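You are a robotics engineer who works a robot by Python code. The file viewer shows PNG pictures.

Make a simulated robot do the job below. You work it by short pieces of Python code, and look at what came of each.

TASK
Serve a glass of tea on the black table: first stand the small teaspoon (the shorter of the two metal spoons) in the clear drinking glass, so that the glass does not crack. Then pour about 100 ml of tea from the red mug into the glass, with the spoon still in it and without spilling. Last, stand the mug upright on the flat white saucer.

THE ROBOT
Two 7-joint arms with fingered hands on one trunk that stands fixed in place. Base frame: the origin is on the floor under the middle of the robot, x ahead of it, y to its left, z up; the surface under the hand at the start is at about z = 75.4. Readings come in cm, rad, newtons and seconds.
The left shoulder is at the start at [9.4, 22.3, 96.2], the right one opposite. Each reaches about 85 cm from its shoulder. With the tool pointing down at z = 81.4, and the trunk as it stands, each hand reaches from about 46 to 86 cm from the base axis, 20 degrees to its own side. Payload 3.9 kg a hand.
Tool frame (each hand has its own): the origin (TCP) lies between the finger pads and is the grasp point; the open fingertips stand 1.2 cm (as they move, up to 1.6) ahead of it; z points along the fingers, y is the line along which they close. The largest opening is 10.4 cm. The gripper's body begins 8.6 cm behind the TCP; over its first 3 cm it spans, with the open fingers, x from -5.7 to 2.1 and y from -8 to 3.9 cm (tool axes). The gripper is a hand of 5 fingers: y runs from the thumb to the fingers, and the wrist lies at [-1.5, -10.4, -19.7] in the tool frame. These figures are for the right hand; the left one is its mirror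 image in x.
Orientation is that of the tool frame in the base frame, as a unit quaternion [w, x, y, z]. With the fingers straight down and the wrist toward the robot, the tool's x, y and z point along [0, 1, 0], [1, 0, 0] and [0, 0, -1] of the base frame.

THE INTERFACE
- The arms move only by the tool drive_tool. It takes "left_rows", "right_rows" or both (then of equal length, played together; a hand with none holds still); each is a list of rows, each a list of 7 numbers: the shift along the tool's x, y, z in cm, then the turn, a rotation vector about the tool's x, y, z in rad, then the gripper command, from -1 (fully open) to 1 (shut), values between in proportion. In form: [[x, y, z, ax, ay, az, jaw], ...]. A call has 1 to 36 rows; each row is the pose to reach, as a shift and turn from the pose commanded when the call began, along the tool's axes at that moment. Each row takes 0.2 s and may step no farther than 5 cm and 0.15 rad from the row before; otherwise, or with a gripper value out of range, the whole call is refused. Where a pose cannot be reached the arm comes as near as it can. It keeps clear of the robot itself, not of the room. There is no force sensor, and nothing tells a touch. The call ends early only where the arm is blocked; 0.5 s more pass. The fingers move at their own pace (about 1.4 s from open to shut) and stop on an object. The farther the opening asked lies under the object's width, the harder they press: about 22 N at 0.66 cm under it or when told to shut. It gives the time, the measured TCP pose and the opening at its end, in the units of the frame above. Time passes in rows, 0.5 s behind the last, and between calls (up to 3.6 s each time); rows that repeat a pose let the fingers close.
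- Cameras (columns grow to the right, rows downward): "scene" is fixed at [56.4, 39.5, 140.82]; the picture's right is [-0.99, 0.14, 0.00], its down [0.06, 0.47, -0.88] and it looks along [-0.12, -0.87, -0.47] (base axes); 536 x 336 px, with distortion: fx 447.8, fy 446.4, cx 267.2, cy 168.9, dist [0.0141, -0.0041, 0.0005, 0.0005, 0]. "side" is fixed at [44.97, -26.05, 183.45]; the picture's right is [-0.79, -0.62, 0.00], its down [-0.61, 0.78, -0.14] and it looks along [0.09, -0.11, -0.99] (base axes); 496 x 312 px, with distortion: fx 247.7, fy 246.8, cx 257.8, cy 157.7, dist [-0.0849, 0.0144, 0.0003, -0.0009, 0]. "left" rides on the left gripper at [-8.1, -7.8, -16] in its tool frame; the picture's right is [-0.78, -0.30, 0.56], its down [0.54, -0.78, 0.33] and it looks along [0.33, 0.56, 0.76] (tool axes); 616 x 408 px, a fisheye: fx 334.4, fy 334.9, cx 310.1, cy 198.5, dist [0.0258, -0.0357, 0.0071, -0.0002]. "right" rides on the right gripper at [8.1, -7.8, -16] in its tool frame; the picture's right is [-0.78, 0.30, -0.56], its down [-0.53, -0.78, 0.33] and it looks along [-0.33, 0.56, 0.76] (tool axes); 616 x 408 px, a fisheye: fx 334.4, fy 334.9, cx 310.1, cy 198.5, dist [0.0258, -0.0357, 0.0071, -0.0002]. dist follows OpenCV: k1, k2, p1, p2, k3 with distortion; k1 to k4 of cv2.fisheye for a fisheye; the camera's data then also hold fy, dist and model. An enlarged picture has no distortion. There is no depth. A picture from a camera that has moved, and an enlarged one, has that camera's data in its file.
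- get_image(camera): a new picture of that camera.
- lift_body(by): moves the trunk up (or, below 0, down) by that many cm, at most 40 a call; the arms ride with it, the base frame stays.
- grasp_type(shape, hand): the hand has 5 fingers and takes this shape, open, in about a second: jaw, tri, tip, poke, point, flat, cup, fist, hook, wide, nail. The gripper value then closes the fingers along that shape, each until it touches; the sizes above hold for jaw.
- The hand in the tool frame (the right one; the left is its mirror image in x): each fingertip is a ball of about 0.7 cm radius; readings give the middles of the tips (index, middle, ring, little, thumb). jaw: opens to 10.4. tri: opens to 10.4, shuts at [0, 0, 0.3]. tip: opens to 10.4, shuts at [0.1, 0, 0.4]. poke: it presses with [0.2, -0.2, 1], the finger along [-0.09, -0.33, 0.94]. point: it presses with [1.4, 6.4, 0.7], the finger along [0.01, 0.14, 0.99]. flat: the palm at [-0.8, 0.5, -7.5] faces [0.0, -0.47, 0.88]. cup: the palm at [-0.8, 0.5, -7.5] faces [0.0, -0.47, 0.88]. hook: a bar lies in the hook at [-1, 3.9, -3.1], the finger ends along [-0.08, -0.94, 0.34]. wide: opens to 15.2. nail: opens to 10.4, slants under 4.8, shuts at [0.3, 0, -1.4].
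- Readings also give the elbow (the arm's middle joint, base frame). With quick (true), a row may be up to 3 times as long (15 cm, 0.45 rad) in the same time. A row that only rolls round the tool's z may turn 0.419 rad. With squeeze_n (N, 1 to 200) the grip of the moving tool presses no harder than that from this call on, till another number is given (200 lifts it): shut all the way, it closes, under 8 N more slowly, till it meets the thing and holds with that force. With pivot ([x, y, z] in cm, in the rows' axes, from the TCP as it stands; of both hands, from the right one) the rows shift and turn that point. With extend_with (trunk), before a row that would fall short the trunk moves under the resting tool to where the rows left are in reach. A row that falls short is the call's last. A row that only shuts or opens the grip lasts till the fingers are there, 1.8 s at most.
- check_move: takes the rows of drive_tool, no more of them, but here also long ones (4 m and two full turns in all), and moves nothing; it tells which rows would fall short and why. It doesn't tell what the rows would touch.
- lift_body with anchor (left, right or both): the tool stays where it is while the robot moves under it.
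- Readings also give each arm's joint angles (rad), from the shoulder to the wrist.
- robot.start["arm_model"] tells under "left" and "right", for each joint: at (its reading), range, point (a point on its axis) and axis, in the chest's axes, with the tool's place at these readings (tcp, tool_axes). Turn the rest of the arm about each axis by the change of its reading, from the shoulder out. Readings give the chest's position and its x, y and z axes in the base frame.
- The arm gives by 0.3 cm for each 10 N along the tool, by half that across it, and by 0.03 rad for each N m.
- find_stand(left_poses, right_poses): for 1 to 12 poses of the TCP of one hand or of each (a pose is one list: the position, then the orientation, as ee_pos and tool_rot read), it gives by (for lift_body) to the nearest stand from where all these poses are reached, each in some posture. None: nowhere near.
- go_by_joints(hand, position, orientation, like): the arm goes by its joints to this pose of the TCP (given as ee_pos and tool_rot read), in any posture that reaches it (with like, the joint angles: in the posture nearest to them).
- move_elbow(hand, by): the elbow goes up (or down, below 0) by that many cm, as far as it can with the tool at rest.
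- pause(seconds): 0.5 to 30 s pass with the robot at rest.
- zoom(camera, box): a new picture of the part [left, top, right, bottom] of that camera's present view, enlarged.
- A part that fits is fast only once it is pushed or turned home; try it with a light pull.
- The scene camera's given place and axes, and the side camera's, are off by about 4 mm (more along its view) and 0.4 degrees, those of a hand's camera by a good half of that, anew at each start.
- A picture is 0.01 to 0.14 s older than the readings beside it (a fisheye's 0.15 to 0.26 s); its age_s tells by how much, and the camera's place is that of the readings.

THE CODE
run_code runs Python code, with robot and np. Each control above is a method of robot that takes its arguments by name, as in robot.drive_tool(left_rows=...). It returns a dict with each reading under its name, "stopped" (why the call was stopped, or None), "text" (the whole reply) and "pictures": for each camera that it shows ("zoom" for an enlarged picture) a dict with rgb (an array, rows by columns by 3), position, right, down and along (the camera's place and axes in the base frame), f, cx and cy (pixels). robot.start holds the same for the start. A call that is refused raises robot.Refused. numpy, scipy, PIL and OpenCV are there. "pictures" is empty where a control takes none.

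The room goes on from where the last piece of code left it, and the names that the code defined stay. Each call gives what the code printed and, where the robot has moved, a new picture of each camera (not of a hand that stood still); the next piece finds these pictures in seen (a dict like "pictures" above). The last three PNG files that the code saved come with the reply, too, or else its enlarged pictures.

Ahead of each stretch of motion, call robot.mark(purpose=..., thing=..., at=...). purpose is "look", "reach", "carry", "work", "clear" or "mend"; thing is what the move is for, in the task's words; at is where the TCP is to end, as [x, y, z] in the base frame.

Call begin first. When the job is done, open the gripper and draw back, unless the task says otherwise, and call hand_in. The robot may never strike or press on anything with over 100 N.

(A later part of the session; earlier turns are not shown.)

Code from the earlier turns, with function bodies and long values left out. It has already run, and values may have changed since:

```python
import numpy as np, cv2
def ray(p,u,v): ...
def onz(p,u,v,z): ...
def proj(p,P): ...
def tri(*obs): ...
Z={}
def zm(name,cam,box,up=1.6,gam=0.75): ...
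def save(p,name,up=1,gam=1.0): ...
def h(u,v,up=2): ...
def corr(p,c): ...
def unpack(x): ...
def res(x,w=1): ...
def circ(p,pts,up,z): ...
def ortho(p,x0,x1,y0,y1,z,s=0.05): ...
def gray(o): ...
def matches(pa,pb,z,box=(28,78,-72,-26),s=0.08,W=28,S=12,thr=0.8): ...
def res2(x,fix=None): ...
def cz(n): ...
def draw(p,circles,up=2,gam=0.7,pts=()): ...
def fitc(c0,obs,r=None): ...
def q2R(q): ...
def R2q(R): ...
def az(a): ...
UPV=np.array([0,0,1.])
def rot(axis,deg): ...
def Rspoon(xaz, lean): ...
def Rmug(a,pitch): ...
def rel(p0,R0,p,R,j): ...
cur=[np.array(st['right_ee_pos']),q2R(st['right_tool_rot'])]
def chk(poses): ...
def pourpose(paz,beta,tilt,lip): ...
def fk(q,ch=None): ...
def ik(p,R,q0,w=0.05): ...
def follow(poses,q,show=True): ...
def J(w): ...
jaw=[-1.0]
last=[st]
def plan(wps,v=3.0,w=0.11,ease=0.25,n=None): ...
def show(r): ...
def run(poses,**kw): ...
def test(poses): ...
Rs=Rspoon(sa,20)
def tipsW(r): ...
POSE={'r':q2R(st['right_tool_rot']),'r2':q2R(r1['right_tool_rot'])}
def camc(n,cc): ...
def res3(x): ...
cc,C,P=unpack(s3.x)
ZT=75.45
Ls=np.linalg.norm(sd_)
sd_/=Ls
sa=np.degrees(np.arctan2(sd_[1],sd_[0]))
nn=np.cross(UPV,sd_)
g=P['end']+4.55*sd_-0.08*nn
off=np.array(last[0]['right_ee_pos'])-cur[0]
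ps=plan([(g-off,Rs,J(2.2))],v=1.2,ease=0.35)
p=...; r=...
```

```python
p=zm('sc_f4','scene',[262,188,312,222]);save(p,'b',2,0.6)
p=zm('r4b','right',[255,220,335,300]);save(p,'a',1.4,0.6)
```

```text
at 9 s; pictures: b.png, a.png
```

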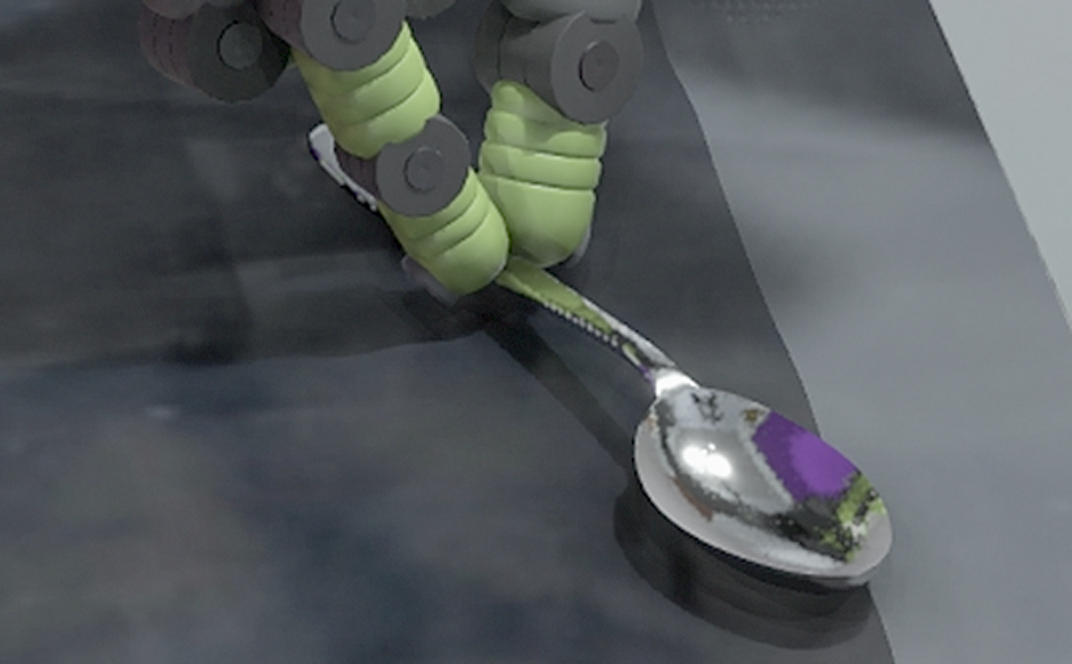

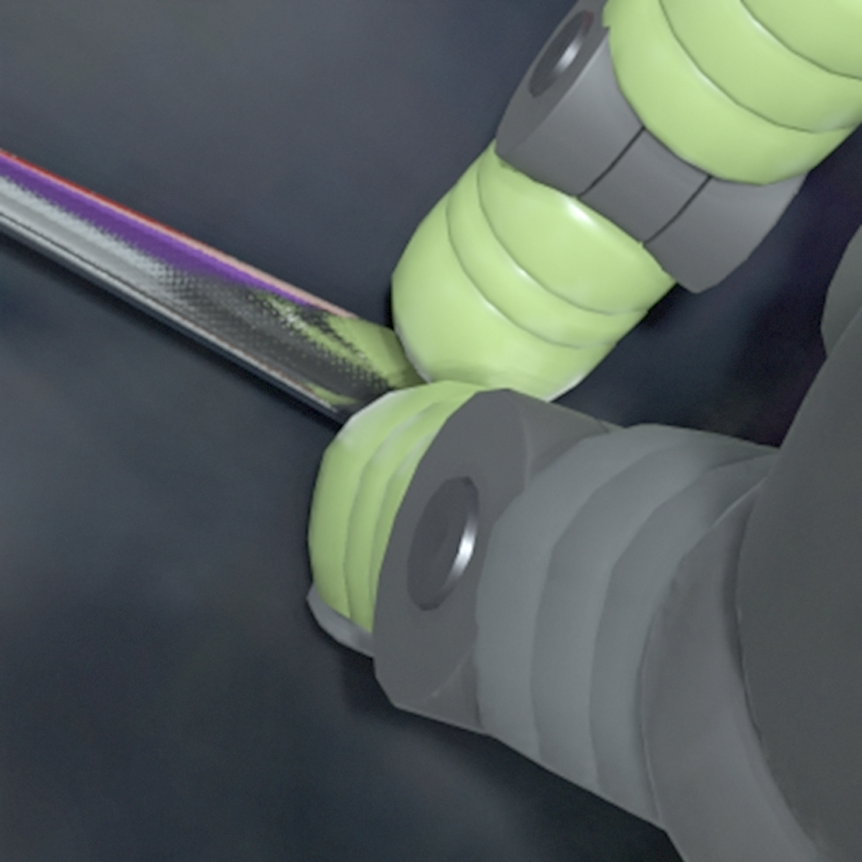

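```python
r4=last[0];POSE['r4']=POSE['r4b']=q2R(r4['right_tool_rot'])
T=tipsW(r4)[[0,4]]
print((proj(camc('sc_f4',cc),T)+.5)*2,(proj(camc('r4b',cc),T)+.5)*1.4)
T3=np.array([[39.263,-59.303,76.28],[35.801,-60.497,76.383]]);print((proj(camc('sc_f3',cc),T3)+.5)*2)
def planeof(p,a,b,up):
    o,d1=ray(p,*h(*a,up));_,d2=ray(p,*h(*b,up));n=np.cross(d1,d2);n/=np.linalg.norm(n);return n,n@o
# handle centre line near the pinch, in two cameras
n1,c1=planeof(camc('sc_f3',cc),(450,236),(530,278),2)
n2,c2=planeof(camc('r4b',cc),(100,238),(340,366),1.4)
for s_ in(3,4,4.8,6,7):
    X=np.linalg.solve(np.array([n1,n2,sd_]),[c1,c2,sd_@P['end']+s_]);print(s_,X,(X-P['end'])@nn)
a=draw(camc('sc_f3',cc),[],2,0.6,[(T3,(255,0,0)),(T3*[1,1,0]+[0,0,ZT],(0,0,255)),([P['end']*[1,1,0]+[0,0,ZT]+s_*sd_ for s_ in range(15)],(0,255,255))])
b=draw(camc('sc_f4',cc),[],2,0.6,[(T,(255,0,0)),(T*[1,1,0]+[0,0,ZT],(0,0,255)),([P['end']*[1,1,0]+[0,0,ZT]+s_*sd_ for s_ in range(15)],(0,255,255))])
save(np.vstack([a,b]),'a')
```

```text
[[466.94  260.27 ]
 [532.212 231.399]] [[438.1   314.577]
 [402.889 492.786]]
[[383.864 281.637]
 [617.589 208.474]]
3 [ 38.303 -61.534  75.731] -0.02745347519282639
4 [ 37.944 -60.601  75.964] -0.029307635555177673
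4.8 [ 37.656 -59.854  76.15 ] -0.03079096384504753
6 [ 37.225 -58.735  76.429] -0.03301595627988947
7 [ 36.866 -57.801  76.661] -0.03487011664223131
at 9 s; pictures: a.png
```

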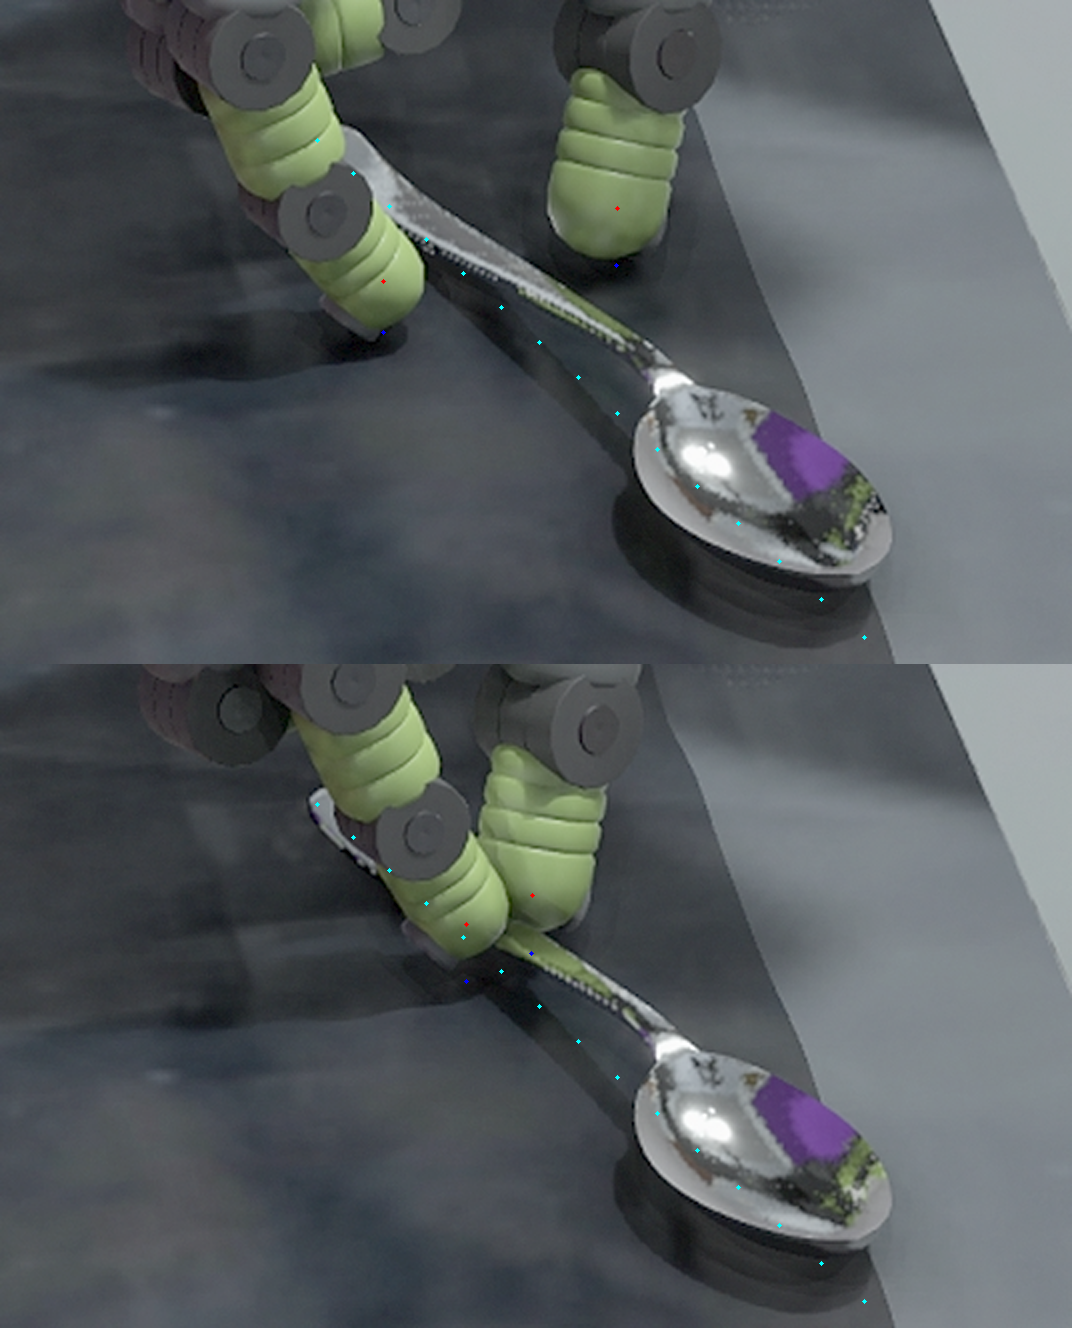

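```python
robot.mark(purpose='mend',thing='small teaspoon',at=[37.7,-60.0,75.6])
Rs=Rspoon(sa,10)
hov=cur[0]+[0,0,1.8]
r=run([(cur[0]+[0,0,0.3],cur[1],J(1.5))]+[(cur[0]+[0,0,dz],Rspoon(sa,l),J(w)) for dz,l,w in[(0.9,17,2.5),(1.5,13,3.5),(1.8,10,4.5)]])
r=robot.grasp_type(shape='nail',hand='right');jaw[0]=-1;show(r)
r=run([(cur[0],Rs,J(1.8))],squeeze_n=5)
print(tipsW(r)[[0,4]])
p=zm('sc_f6','scene',[262,180,318,218]);save(p,'b',2,0.6)
p=zm('r6','right',[245,185,395,335]);save(p,'a',1.4,0.6)
```

```text
t 10.4 stopped None pos [37.77, -60.03, 78.58] d [0.145 0.021 0.36 ] drot [ 0.001 -0.005 -0.003] open 3.89
 tips [[0.0, 2.95, 0.4], [-0.92, -0.4, -4.65], [-2.47, -0.69, -5.61], [-3.6, -0.77, -6.2], [-0.08, -3.0, 0.34]] 
 q [0.12, 1.112, 0.902, 1.438, 1.55, -1.77, -0.648] elbow [8.47, -52.65, 83.15] chest [5.64, -0.27, 97.51]
t 11.4 stopped None pos [37.77, -60.03, 78.59] d [0.145 0.021 0.37 ] drot [ 0.003 -0.004 -0.003] open 9.26
 tips [[-0.01, 5.81, 0.22], [-0.92, -0.4, -4.65], [-2.47, -0.69, -5.61], [-3.6, -0.77, -6.2], [0.12, -5.87, 0.23]] 
 q [0.122, 1.112, 0.902, 1.436, 1.55, -1.77, -0.648] elbow [8.47, -52.65, 83.15] chest [5.64, -0.27, 97.51]
t 13.4 stopped None pos [37.77, -60.03, 78.58] d [0.145 0.021 0.36 ] drot [ 0.003 -0.004 -0.003] open 1.87
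 tips [[0.35, 1.59, -1.35], [-0.92, -0.4, -4.65], [-2.52, -0.76, -5.53], [-3.65, -0.76, -6.18], [0.16, -1.68, -1.53]] 
 q [0.122, 1.112, 0.902, 1.436, 1.55, -1.77, -0.648] elbow [8.47, -52.65, 83.15] chest [5.64, -0.27, 97.51]
[[ 39.209 -59.362  79.979]
 [ 36.234 -60.738  80.105]]
at 13 s; pictures: scene, right, side, b.png, a.png
```

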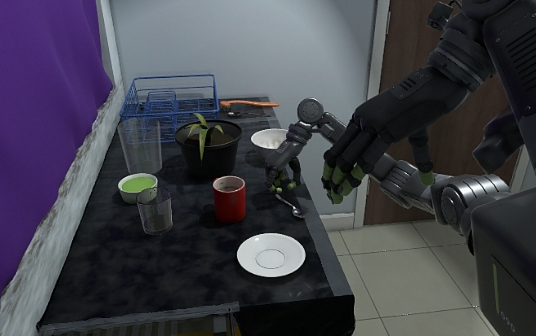

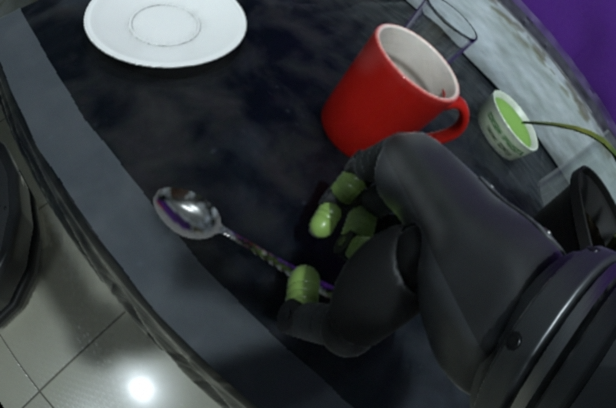

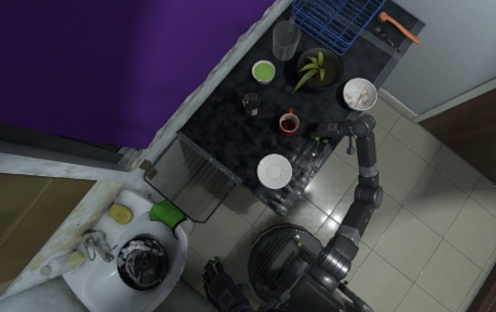

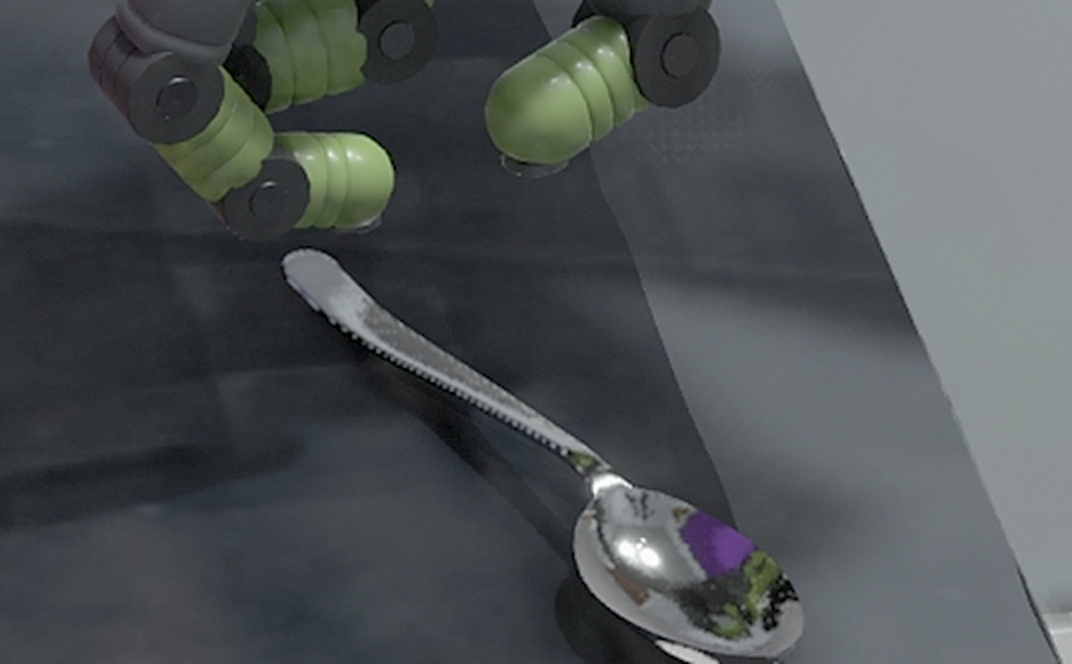

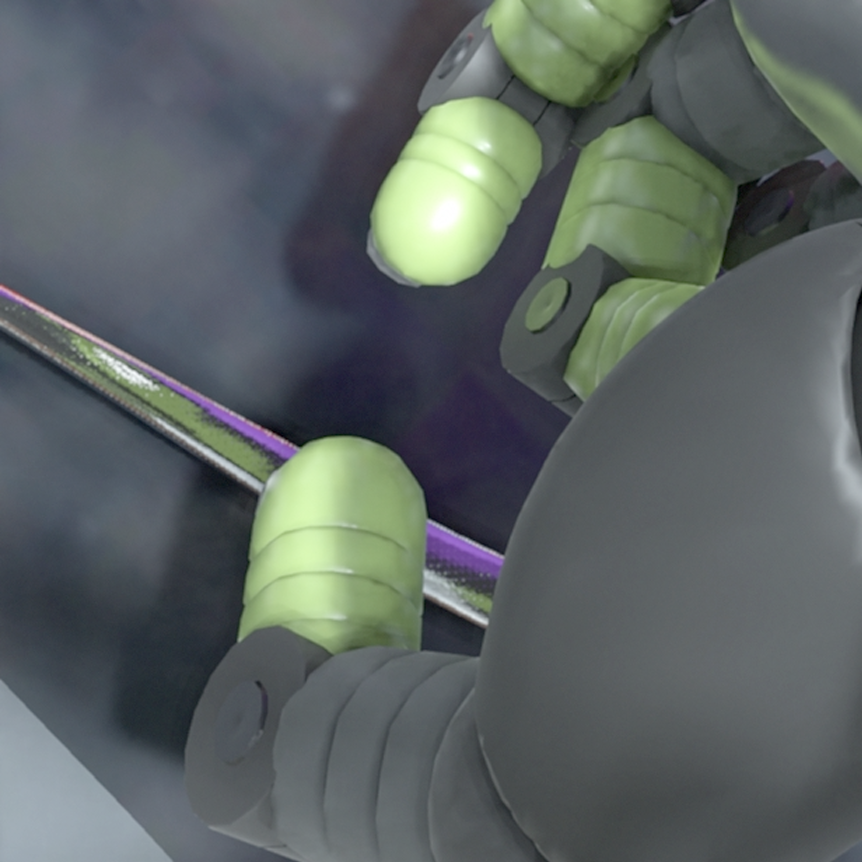

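```python
mid=tipsW(last[0])[[0,4]].mean(0)
tg=P['end']+4.9*sd_-0.03*nn;tg[2]=ZT+0.75
r=run(plan([(cur[0]+tg-mid,Rs,jaw[0])],v=1.0,ease=0.35))
print(tipsW(r)[[0,4]])
p=zm('sc_f7','scene',[262,188,312,222]);save(p,'b',2,0.6)
p=zm('r7','right',[245,185,395,335]);save(p,'a',1.4,0.6)
```

```text
t 15.3 stopped None pos [37.68, -59.79, 74.67] d [ 0.157 -0.028  0.292] drot [ 0.003 -0.004 -0.003] open 1.87
 tips [[0.35, 1.59, -1.35], [-0.92, -0.4, -4.65], [-2.52, -0.76, -5.53], [-3.65, -0.76, -6.18], [0.16, -1.68, -1.53]] 
 q [0.099, 1.042, 0.88, 1.449, 1.511, -1.723, -0.696] elbow [7.74, -51.27, 81.26] chest [5.63, -0.26, 97.51]
[[ 39.119 -59.122  76.069]
 [ 36.144 -60.498  76.195]]
at 15 s; pictures: scene, right, side, b.png, a.png
```

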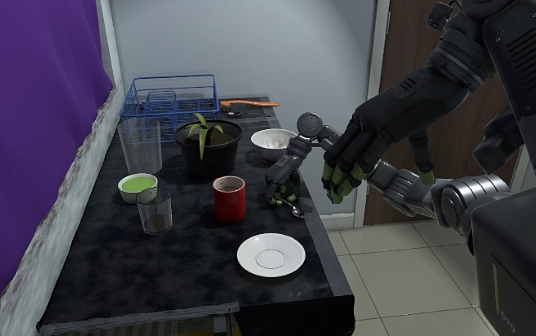

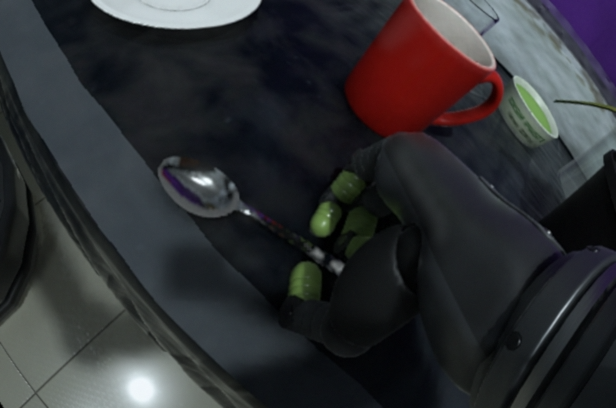

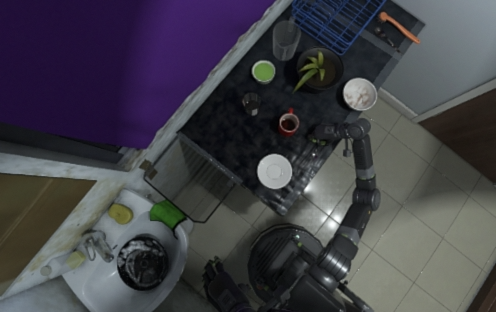

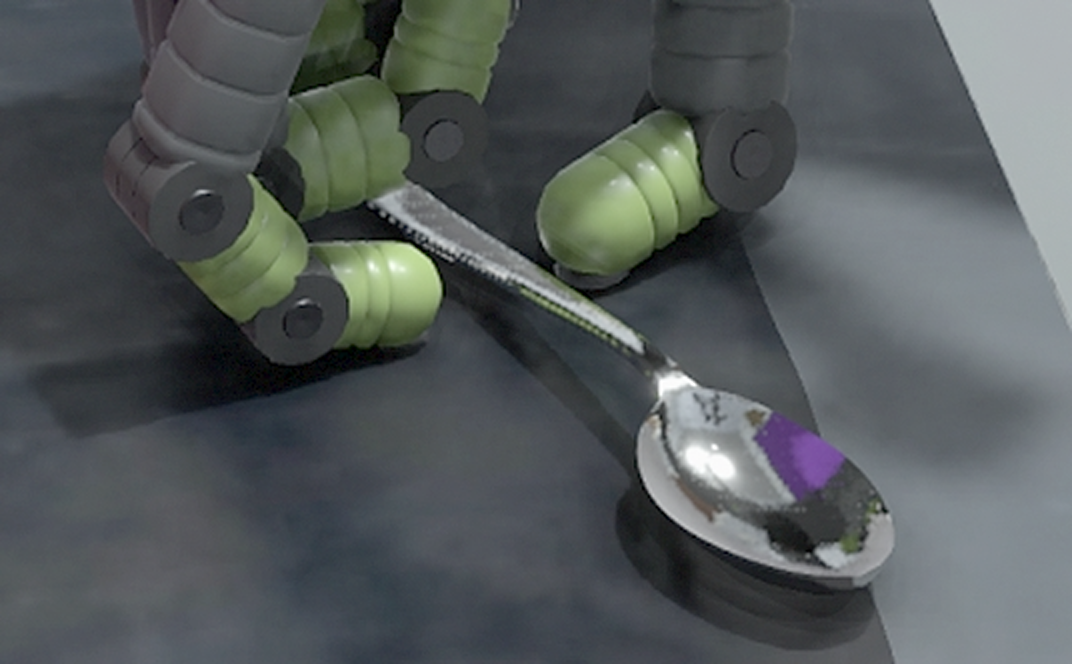

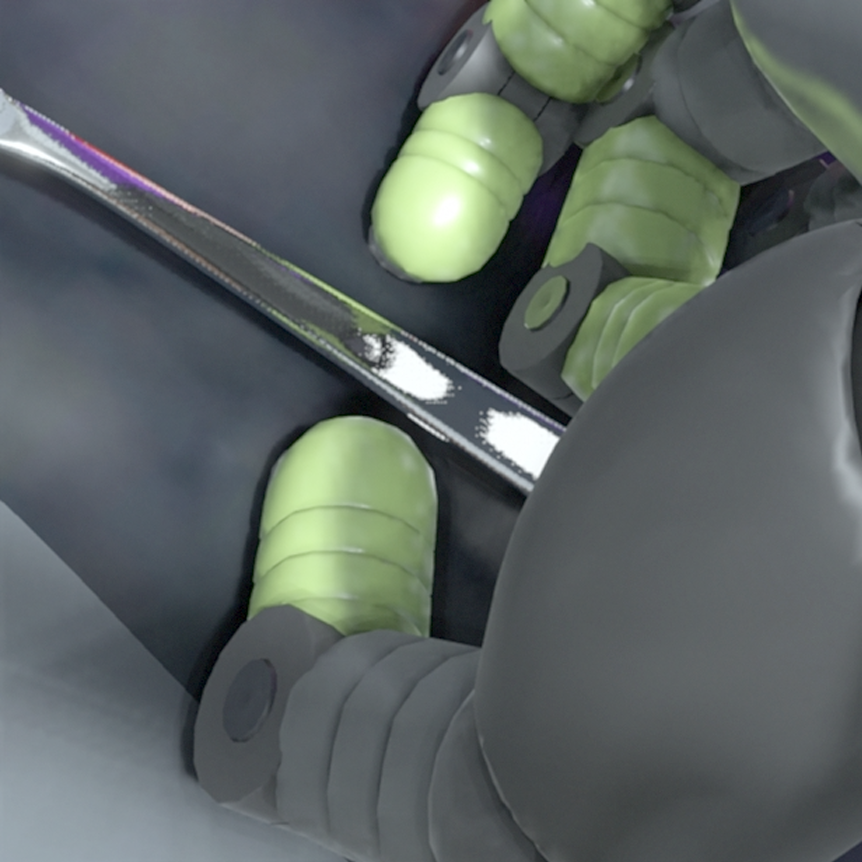

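```python
r=run([(cur[0],Rs,1.0)],squeeze_n=5)
print(tipsW(r)[[0,4]])
p=zm('sc_f8','scene',[262,188,312,222]);save(p,'a',2,0.6)
p=zm('r8','right',[245,185,395,335]);save(p,'b',1.4,0.6)
if r['right_opening']>0.15:
    robot.mark(purpose='carry',thing='small teaspoon',at=[72,-55,86])
    r=run([(cur[0]+[0,0,dz],Rs,1.0) for dz in(0.4,1.1,1.9,2.7,3.5,4.3,5)])
    p=zm('sc_f9','scene',[250,165,330,222]);save(p,'c',2,0.6)
```

```text
t 16.0 stopped None pos [37.68, -59.79, 74.66] d [ 0.157 -0.028  0.282] drot [ 0.003 -0.004 -0.003] open 0.72
 tips [[0.39, 0.81, -1.39], [-0.92, -0.4, -4.65], [-2.52, -0.76, -5.53], [-3.65, -0.76, -6.18], [0.23, -1.19, -1.5]] 
 q [0.099, 1.042, 0.88, 1.447, 1.511, -1.723, -0.696] elbow [7.74, -51.27, 81.26] chest [5.63, -0.25, 97.51]
[[ 38.379 -59.371  76.101]
 [ 36.575 -60.253  76.171]]
t 18.0 stopped None pos [37.65, -59.75, 79.69] d [0.127 0.012 0.312] drot [ 0.003 -0.004 -0.003] open 0.0
 tips [[0.43, 0.38, -1.39], [-0.84, -0.34, -5.7], [-2.46, -0.54, -6.36], [-3.72, -0.57, -6.85], [0.23, -1.01, -1.5]] 
 q [0.101, 1.133, 0.923, 1.449, 1.574, -1.775, -0.625] elbow [8.18, -52.78, 83.92] chest [5.64, -0.31, 97.35]
at 18 s; pictures: scene, right, side, a.png, b.png, c.png
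```

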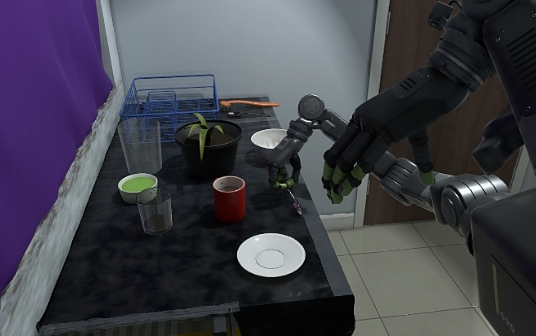

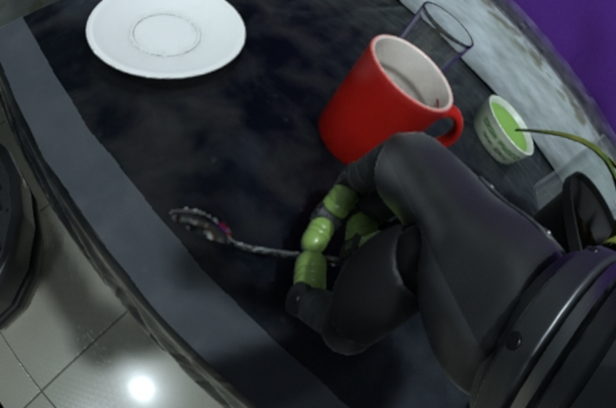

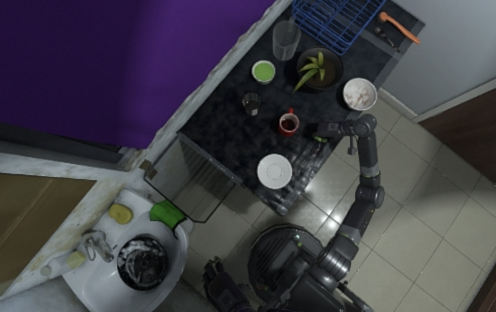

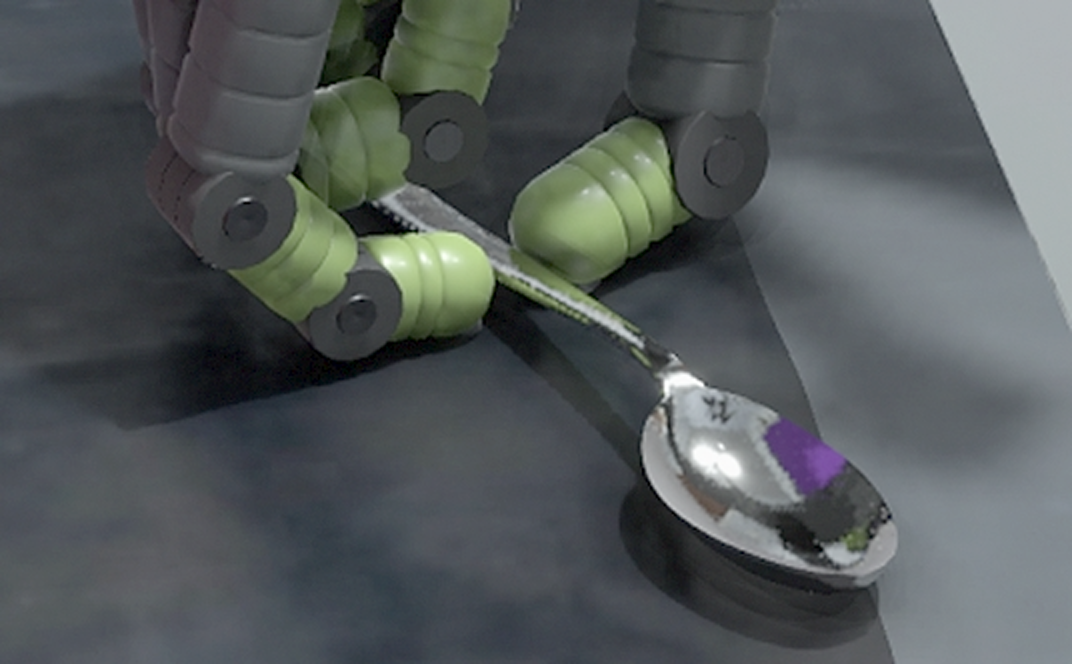

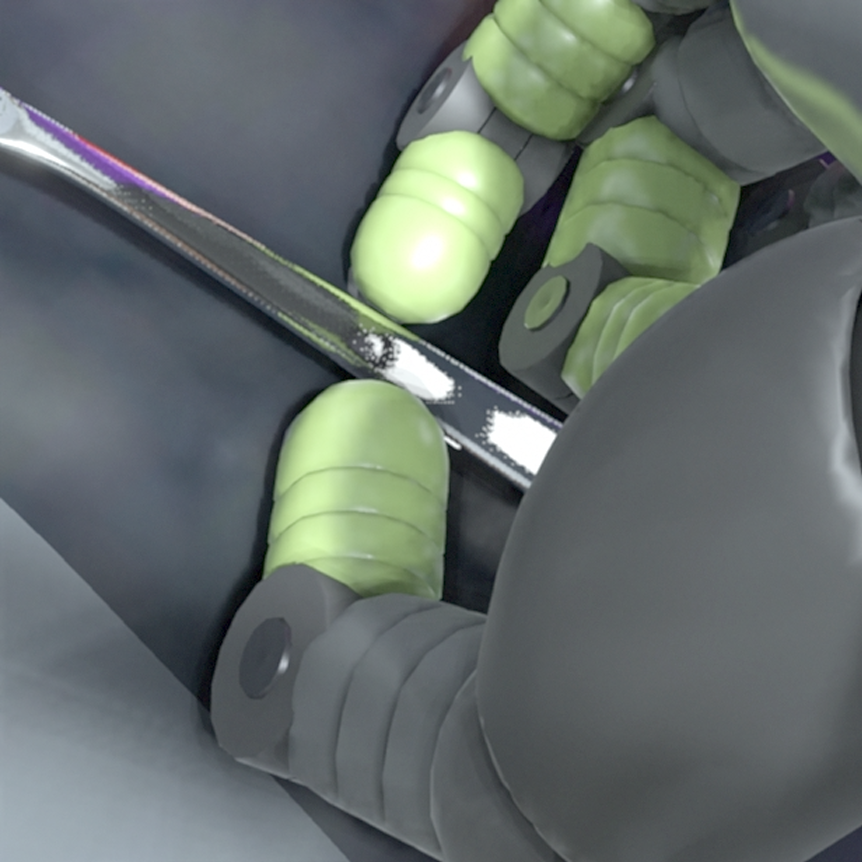

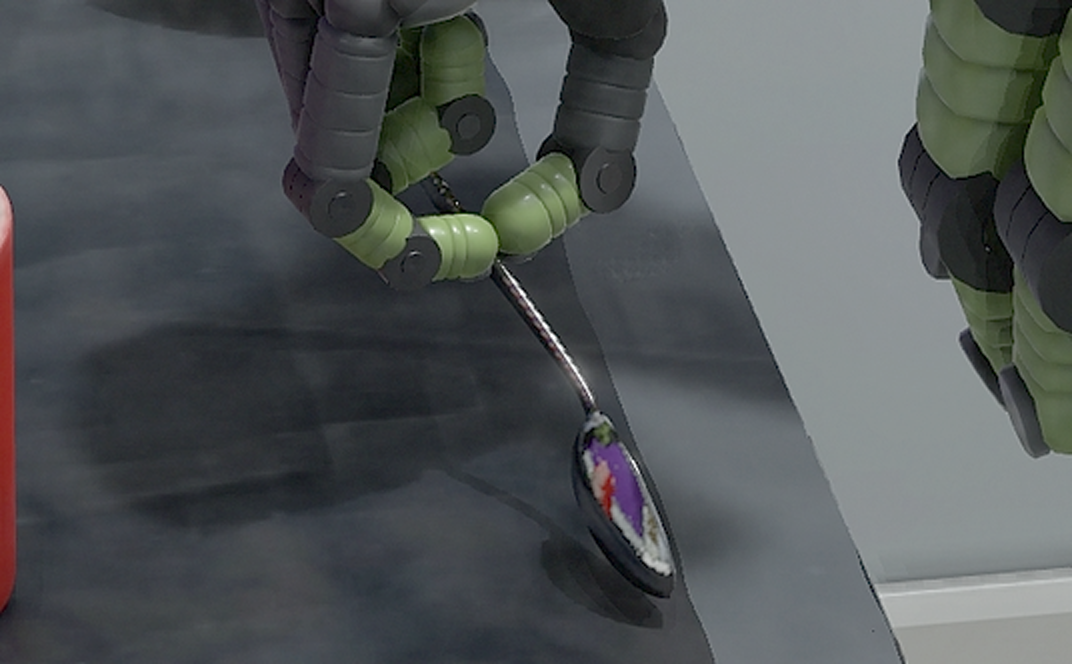

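```python
r9=last[0]
p=zm('sc_f10','scene',[268,172,300,196]);save(p,'a',2,0.6)
p=zm('r10','right',[275,215,355,295]);save(p,'b',1.6,0.5)
p=zm('r10b','right',[160,150,360,330]);save(p,'c',1.6,0.5)
p=zm('sc_f11','scene',[250,165,330,222])
POSE['r10']=POSE['r10b']=q2R(r9['right_tool_rot'])
print(robot.get_image(camera='scene')['text'])
```

```text
taken
at 18 s; pictures: a.png, b.png, c.png
```

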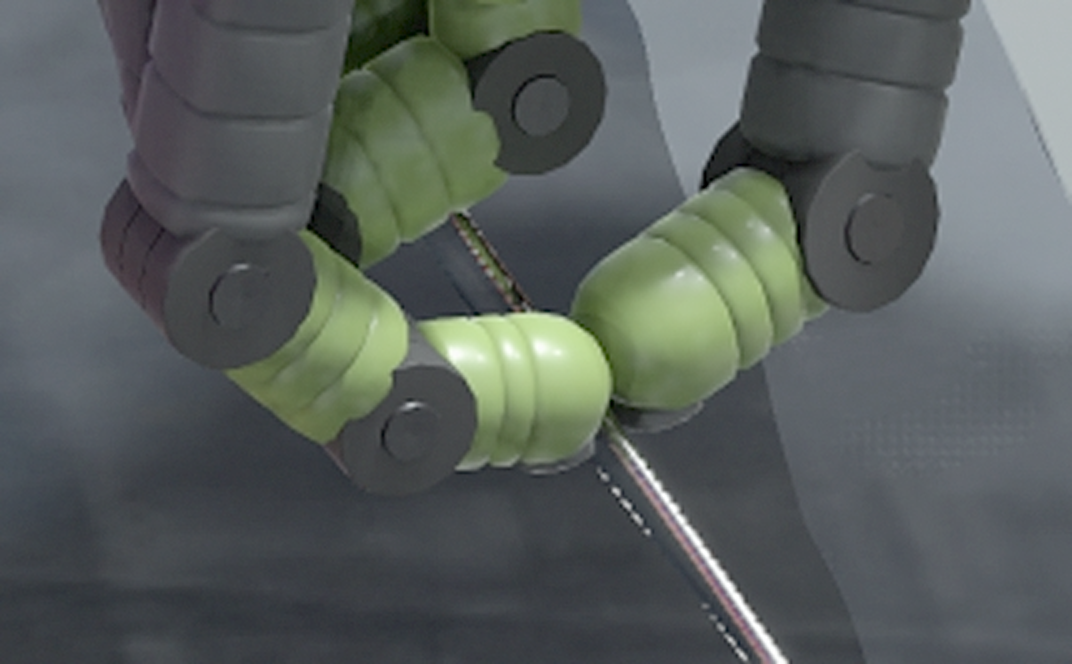

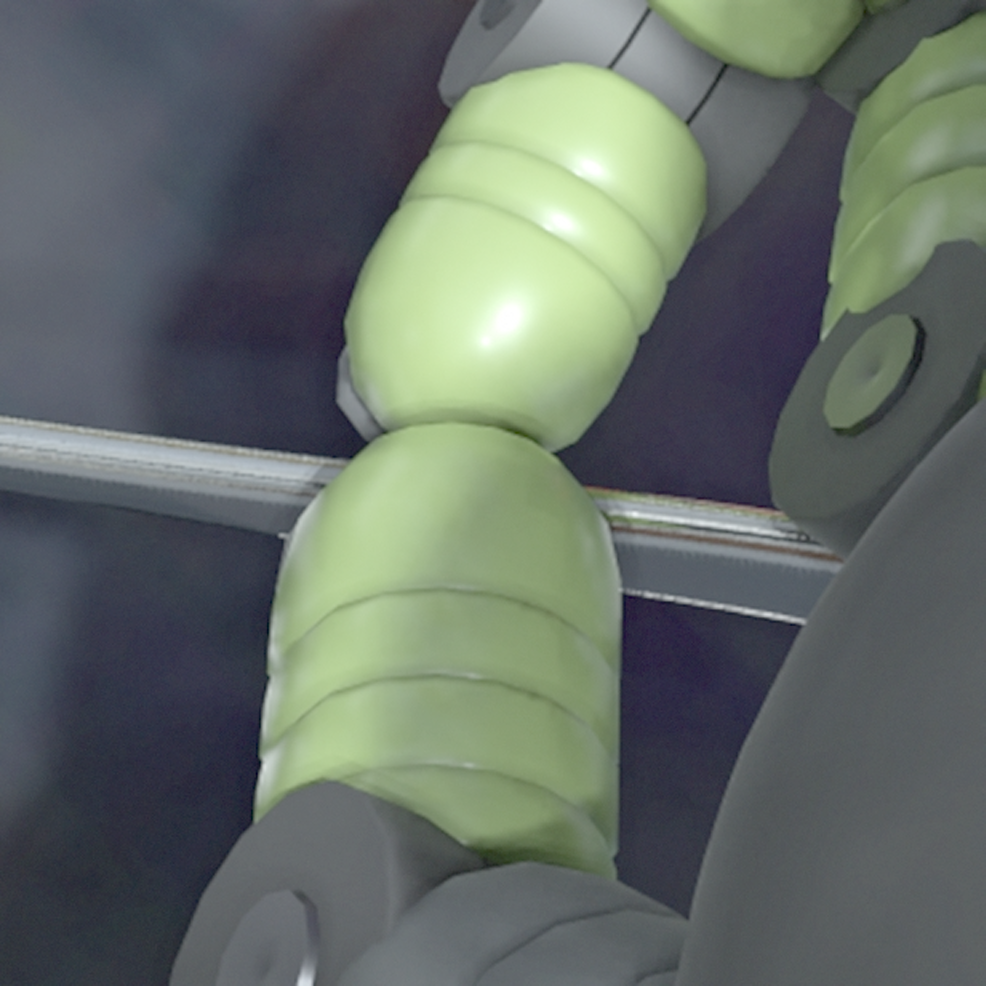

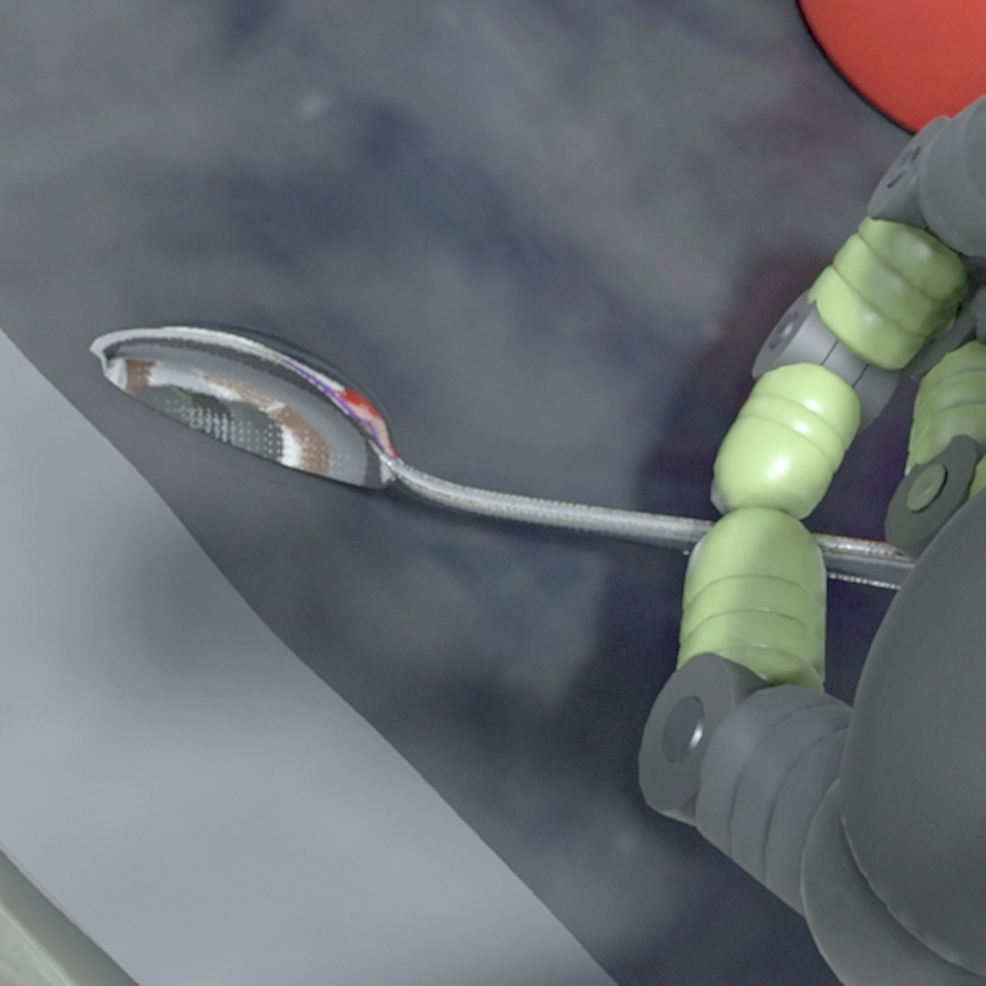

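```python
tipW,e=tri((camc('sc_f11',cc),*h(668,597)),(camc('r10b',cc),*h(92,348,1.6)));print(tipW,e)
neckW,e=tri((camc('sc_f11',cc),*h(592,410)),(camc('r10b',cc),*h(393,470,1.6)));print(neckW,e)
def toT(r,X): return q2R(r['right_tool_rot']).T@(np.array(X)-np.array(r['right_ee_pos']))
print(toT(r9,tipW),toT(r9,neckW),np.linalg.norm(tipW-neckW),(tipW-neckW)/np.linalg.norm(tipW-neckW))
n1,c1=planeof(camc('sc_f10',cc),(450,235),(730,620),2)
n2,c2=planeof(camc('r10',cc),(200,475),(700,550),1.6)
R9=q2R(r9['right_tool_rot'])
for x in(-2,0.3,2):
    X=np.linalg.solve(np.array([n1,n2,R9[:,0]]),[c1,c2,R9[:,0]@r9['right_ee_pos']+x]);print(X,toT(r9,X),np.linalg.norm(X-tipW))
print(np.abs(Z['sc_f11']['rgb'].astype(int)-Z['sc_f9']['rgb']).mean())
save(np.vstack([Z['sc_f9']['rgb'],Z['sc_f11']['rgb']]),'a',1.6,0.6)
```

```text
[ 34.656 -52.237  76.141] [0.1, 0.1]
[ 35.601 -56.39   78.424] [0.08, 0.08]
[ 7.34  -0.122  4.911] [ 3.59  -0.716  1.921] 4.832450423774857 [-0.196  0.859 -0.472]
[ 38.432 -61.963  81.458] [-2.    -0.054 -2.152] 11.71035762837185
[ 37.173 -59.684  80.092] [ 0.3   -0.419 -0.358] 8.79833048028253
[ 36.243 -57.999  79.083] [ 2.    -0.689  0.969] 6.6618333946591894
0.798106605526584
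at 18 s; pictures: a.png
```

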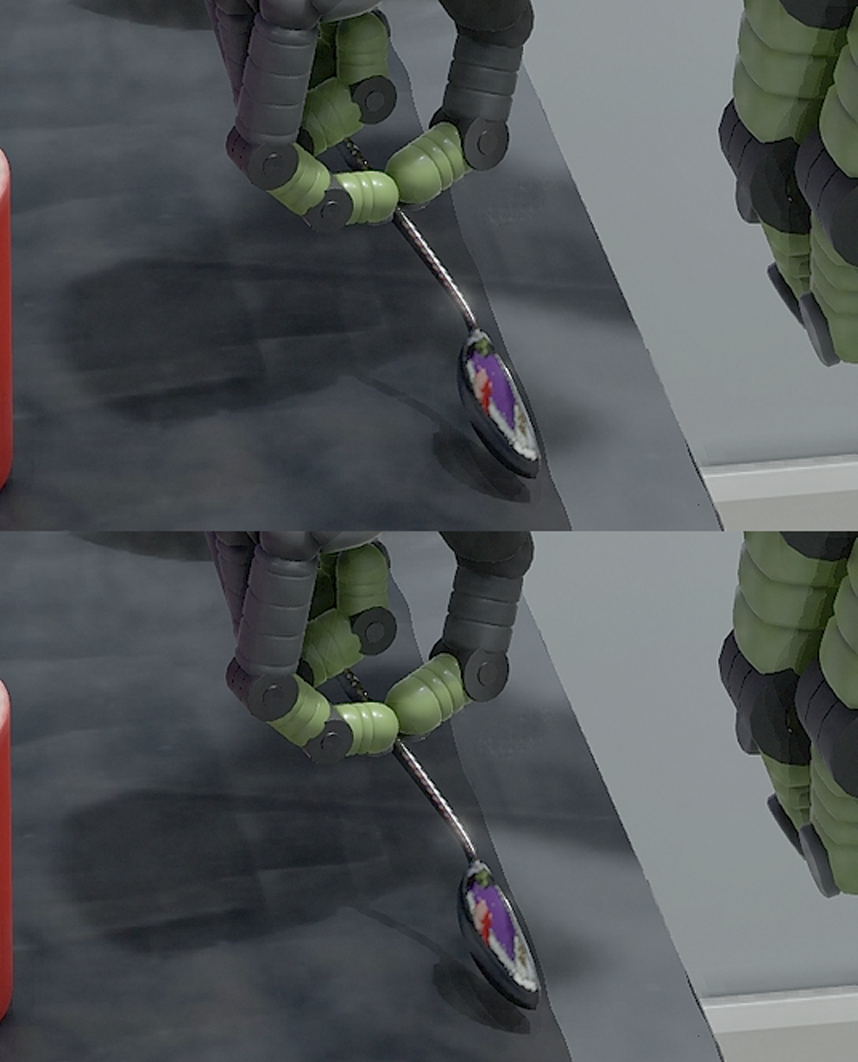

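```python
ps=plan([(cur[0]+[1.2,0.3,3.2],Rspoon(sa+2,-8),1.0),([41.5,-58,88],Rspoon(sa+8,-41),1.0)],v=1.5,w=0.09,ease=0.3);test(ps)
r=run(ps,squeeze_n=10)
r11=r;POSE['r11']=q2R(r['right_tool_rot'])
p=zm('sc_f12','scene',[215,120,345,220]);save(p,'a',2,0.6)
p=zm('r11_a','right',[160,170,360,350]);save(p,'b',1.6,0.5)
```

```text
15 every row is in reach
t 21.2 stopped None pos [41.65, -58.01, 88.3] d [ 0.15 -0.01  0.3 ] drot [ 0.001 -0.001 -0.003] open 0.0
 tips [[0.49, 0.46, -1.24], [-0.76, -0.39, -5.89], [-2.42, -0.37, -6.52], [-3.71, -0.52, -6.98], [0.26, -0.92, -1.55]] 
 q [0.058, 1.044, 1.045, 2.07, 1.145, -1.536, -0.799] elbow [6.87, -51.6, 81.43] chest [5.63, -0.27, 97.35]
at 21 s; pictures: scene, right, side, a.png, b.png
```

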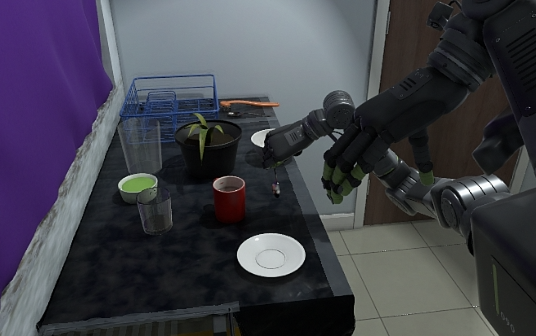

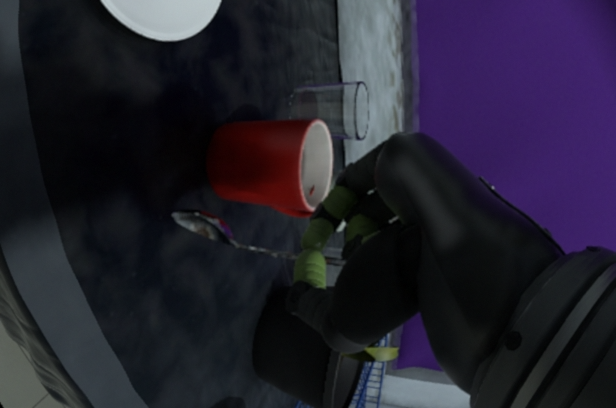

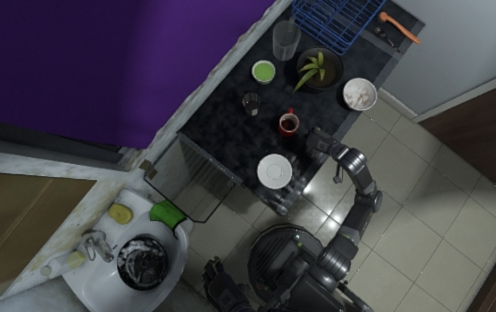

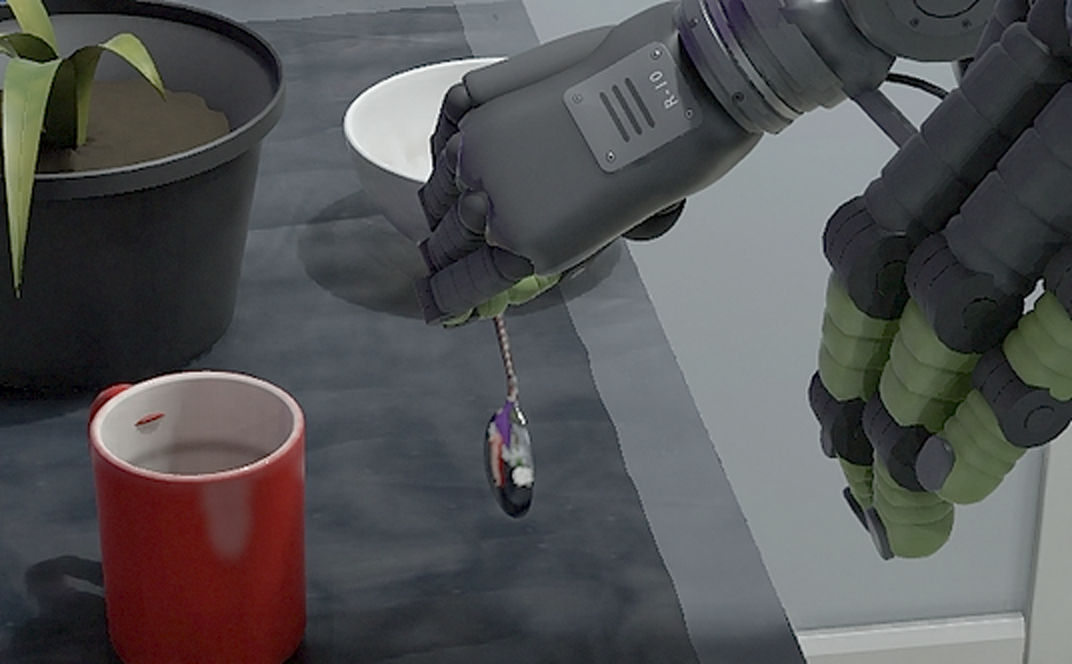

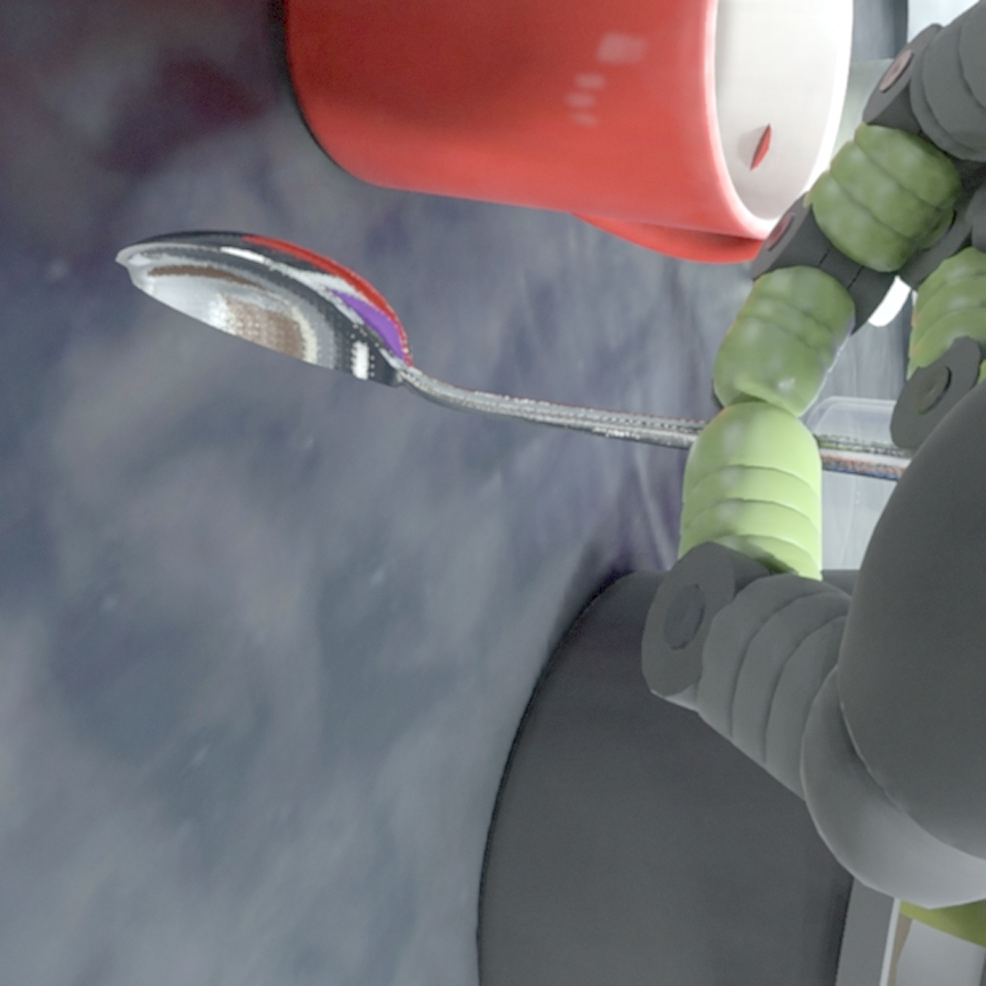

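```python
tipW,e=tri((camc('sc_f12',cc),*h(518,518)),(camc('r11_a',cc),*h(117,259,1.6)));print(tipW,e,toT(r11,tipW))
neckW,e=tri((camc('sc_f12',cc),*h(513,398)),(camc('r11_a',cc),*h(405,373,1.6)));print(neckW,e,toT(r11,neckW))
tipT=toT(r11,tipW)
p=zm('r11_g','right',[275,60,385,170]);save(p,'a',1.8,0.6)
p=zm('r11_m','right',[195,95,345,235]);save(p,'b',1.8,0.6)
p=zm('sd_cam','side',[295,110,385,200]);save(p,'c',2,0.6)
```

```text
[ 40.352 -56.128  79.774] [0.05, 0.05] [ 7.308 -0.239  4.945]
[ 40.363 -57.193  84.424] [0.03, 0.03] [ 3.551 -0.738  2.048]
at 21 s; pictures: a.png, b.png, c.png
```

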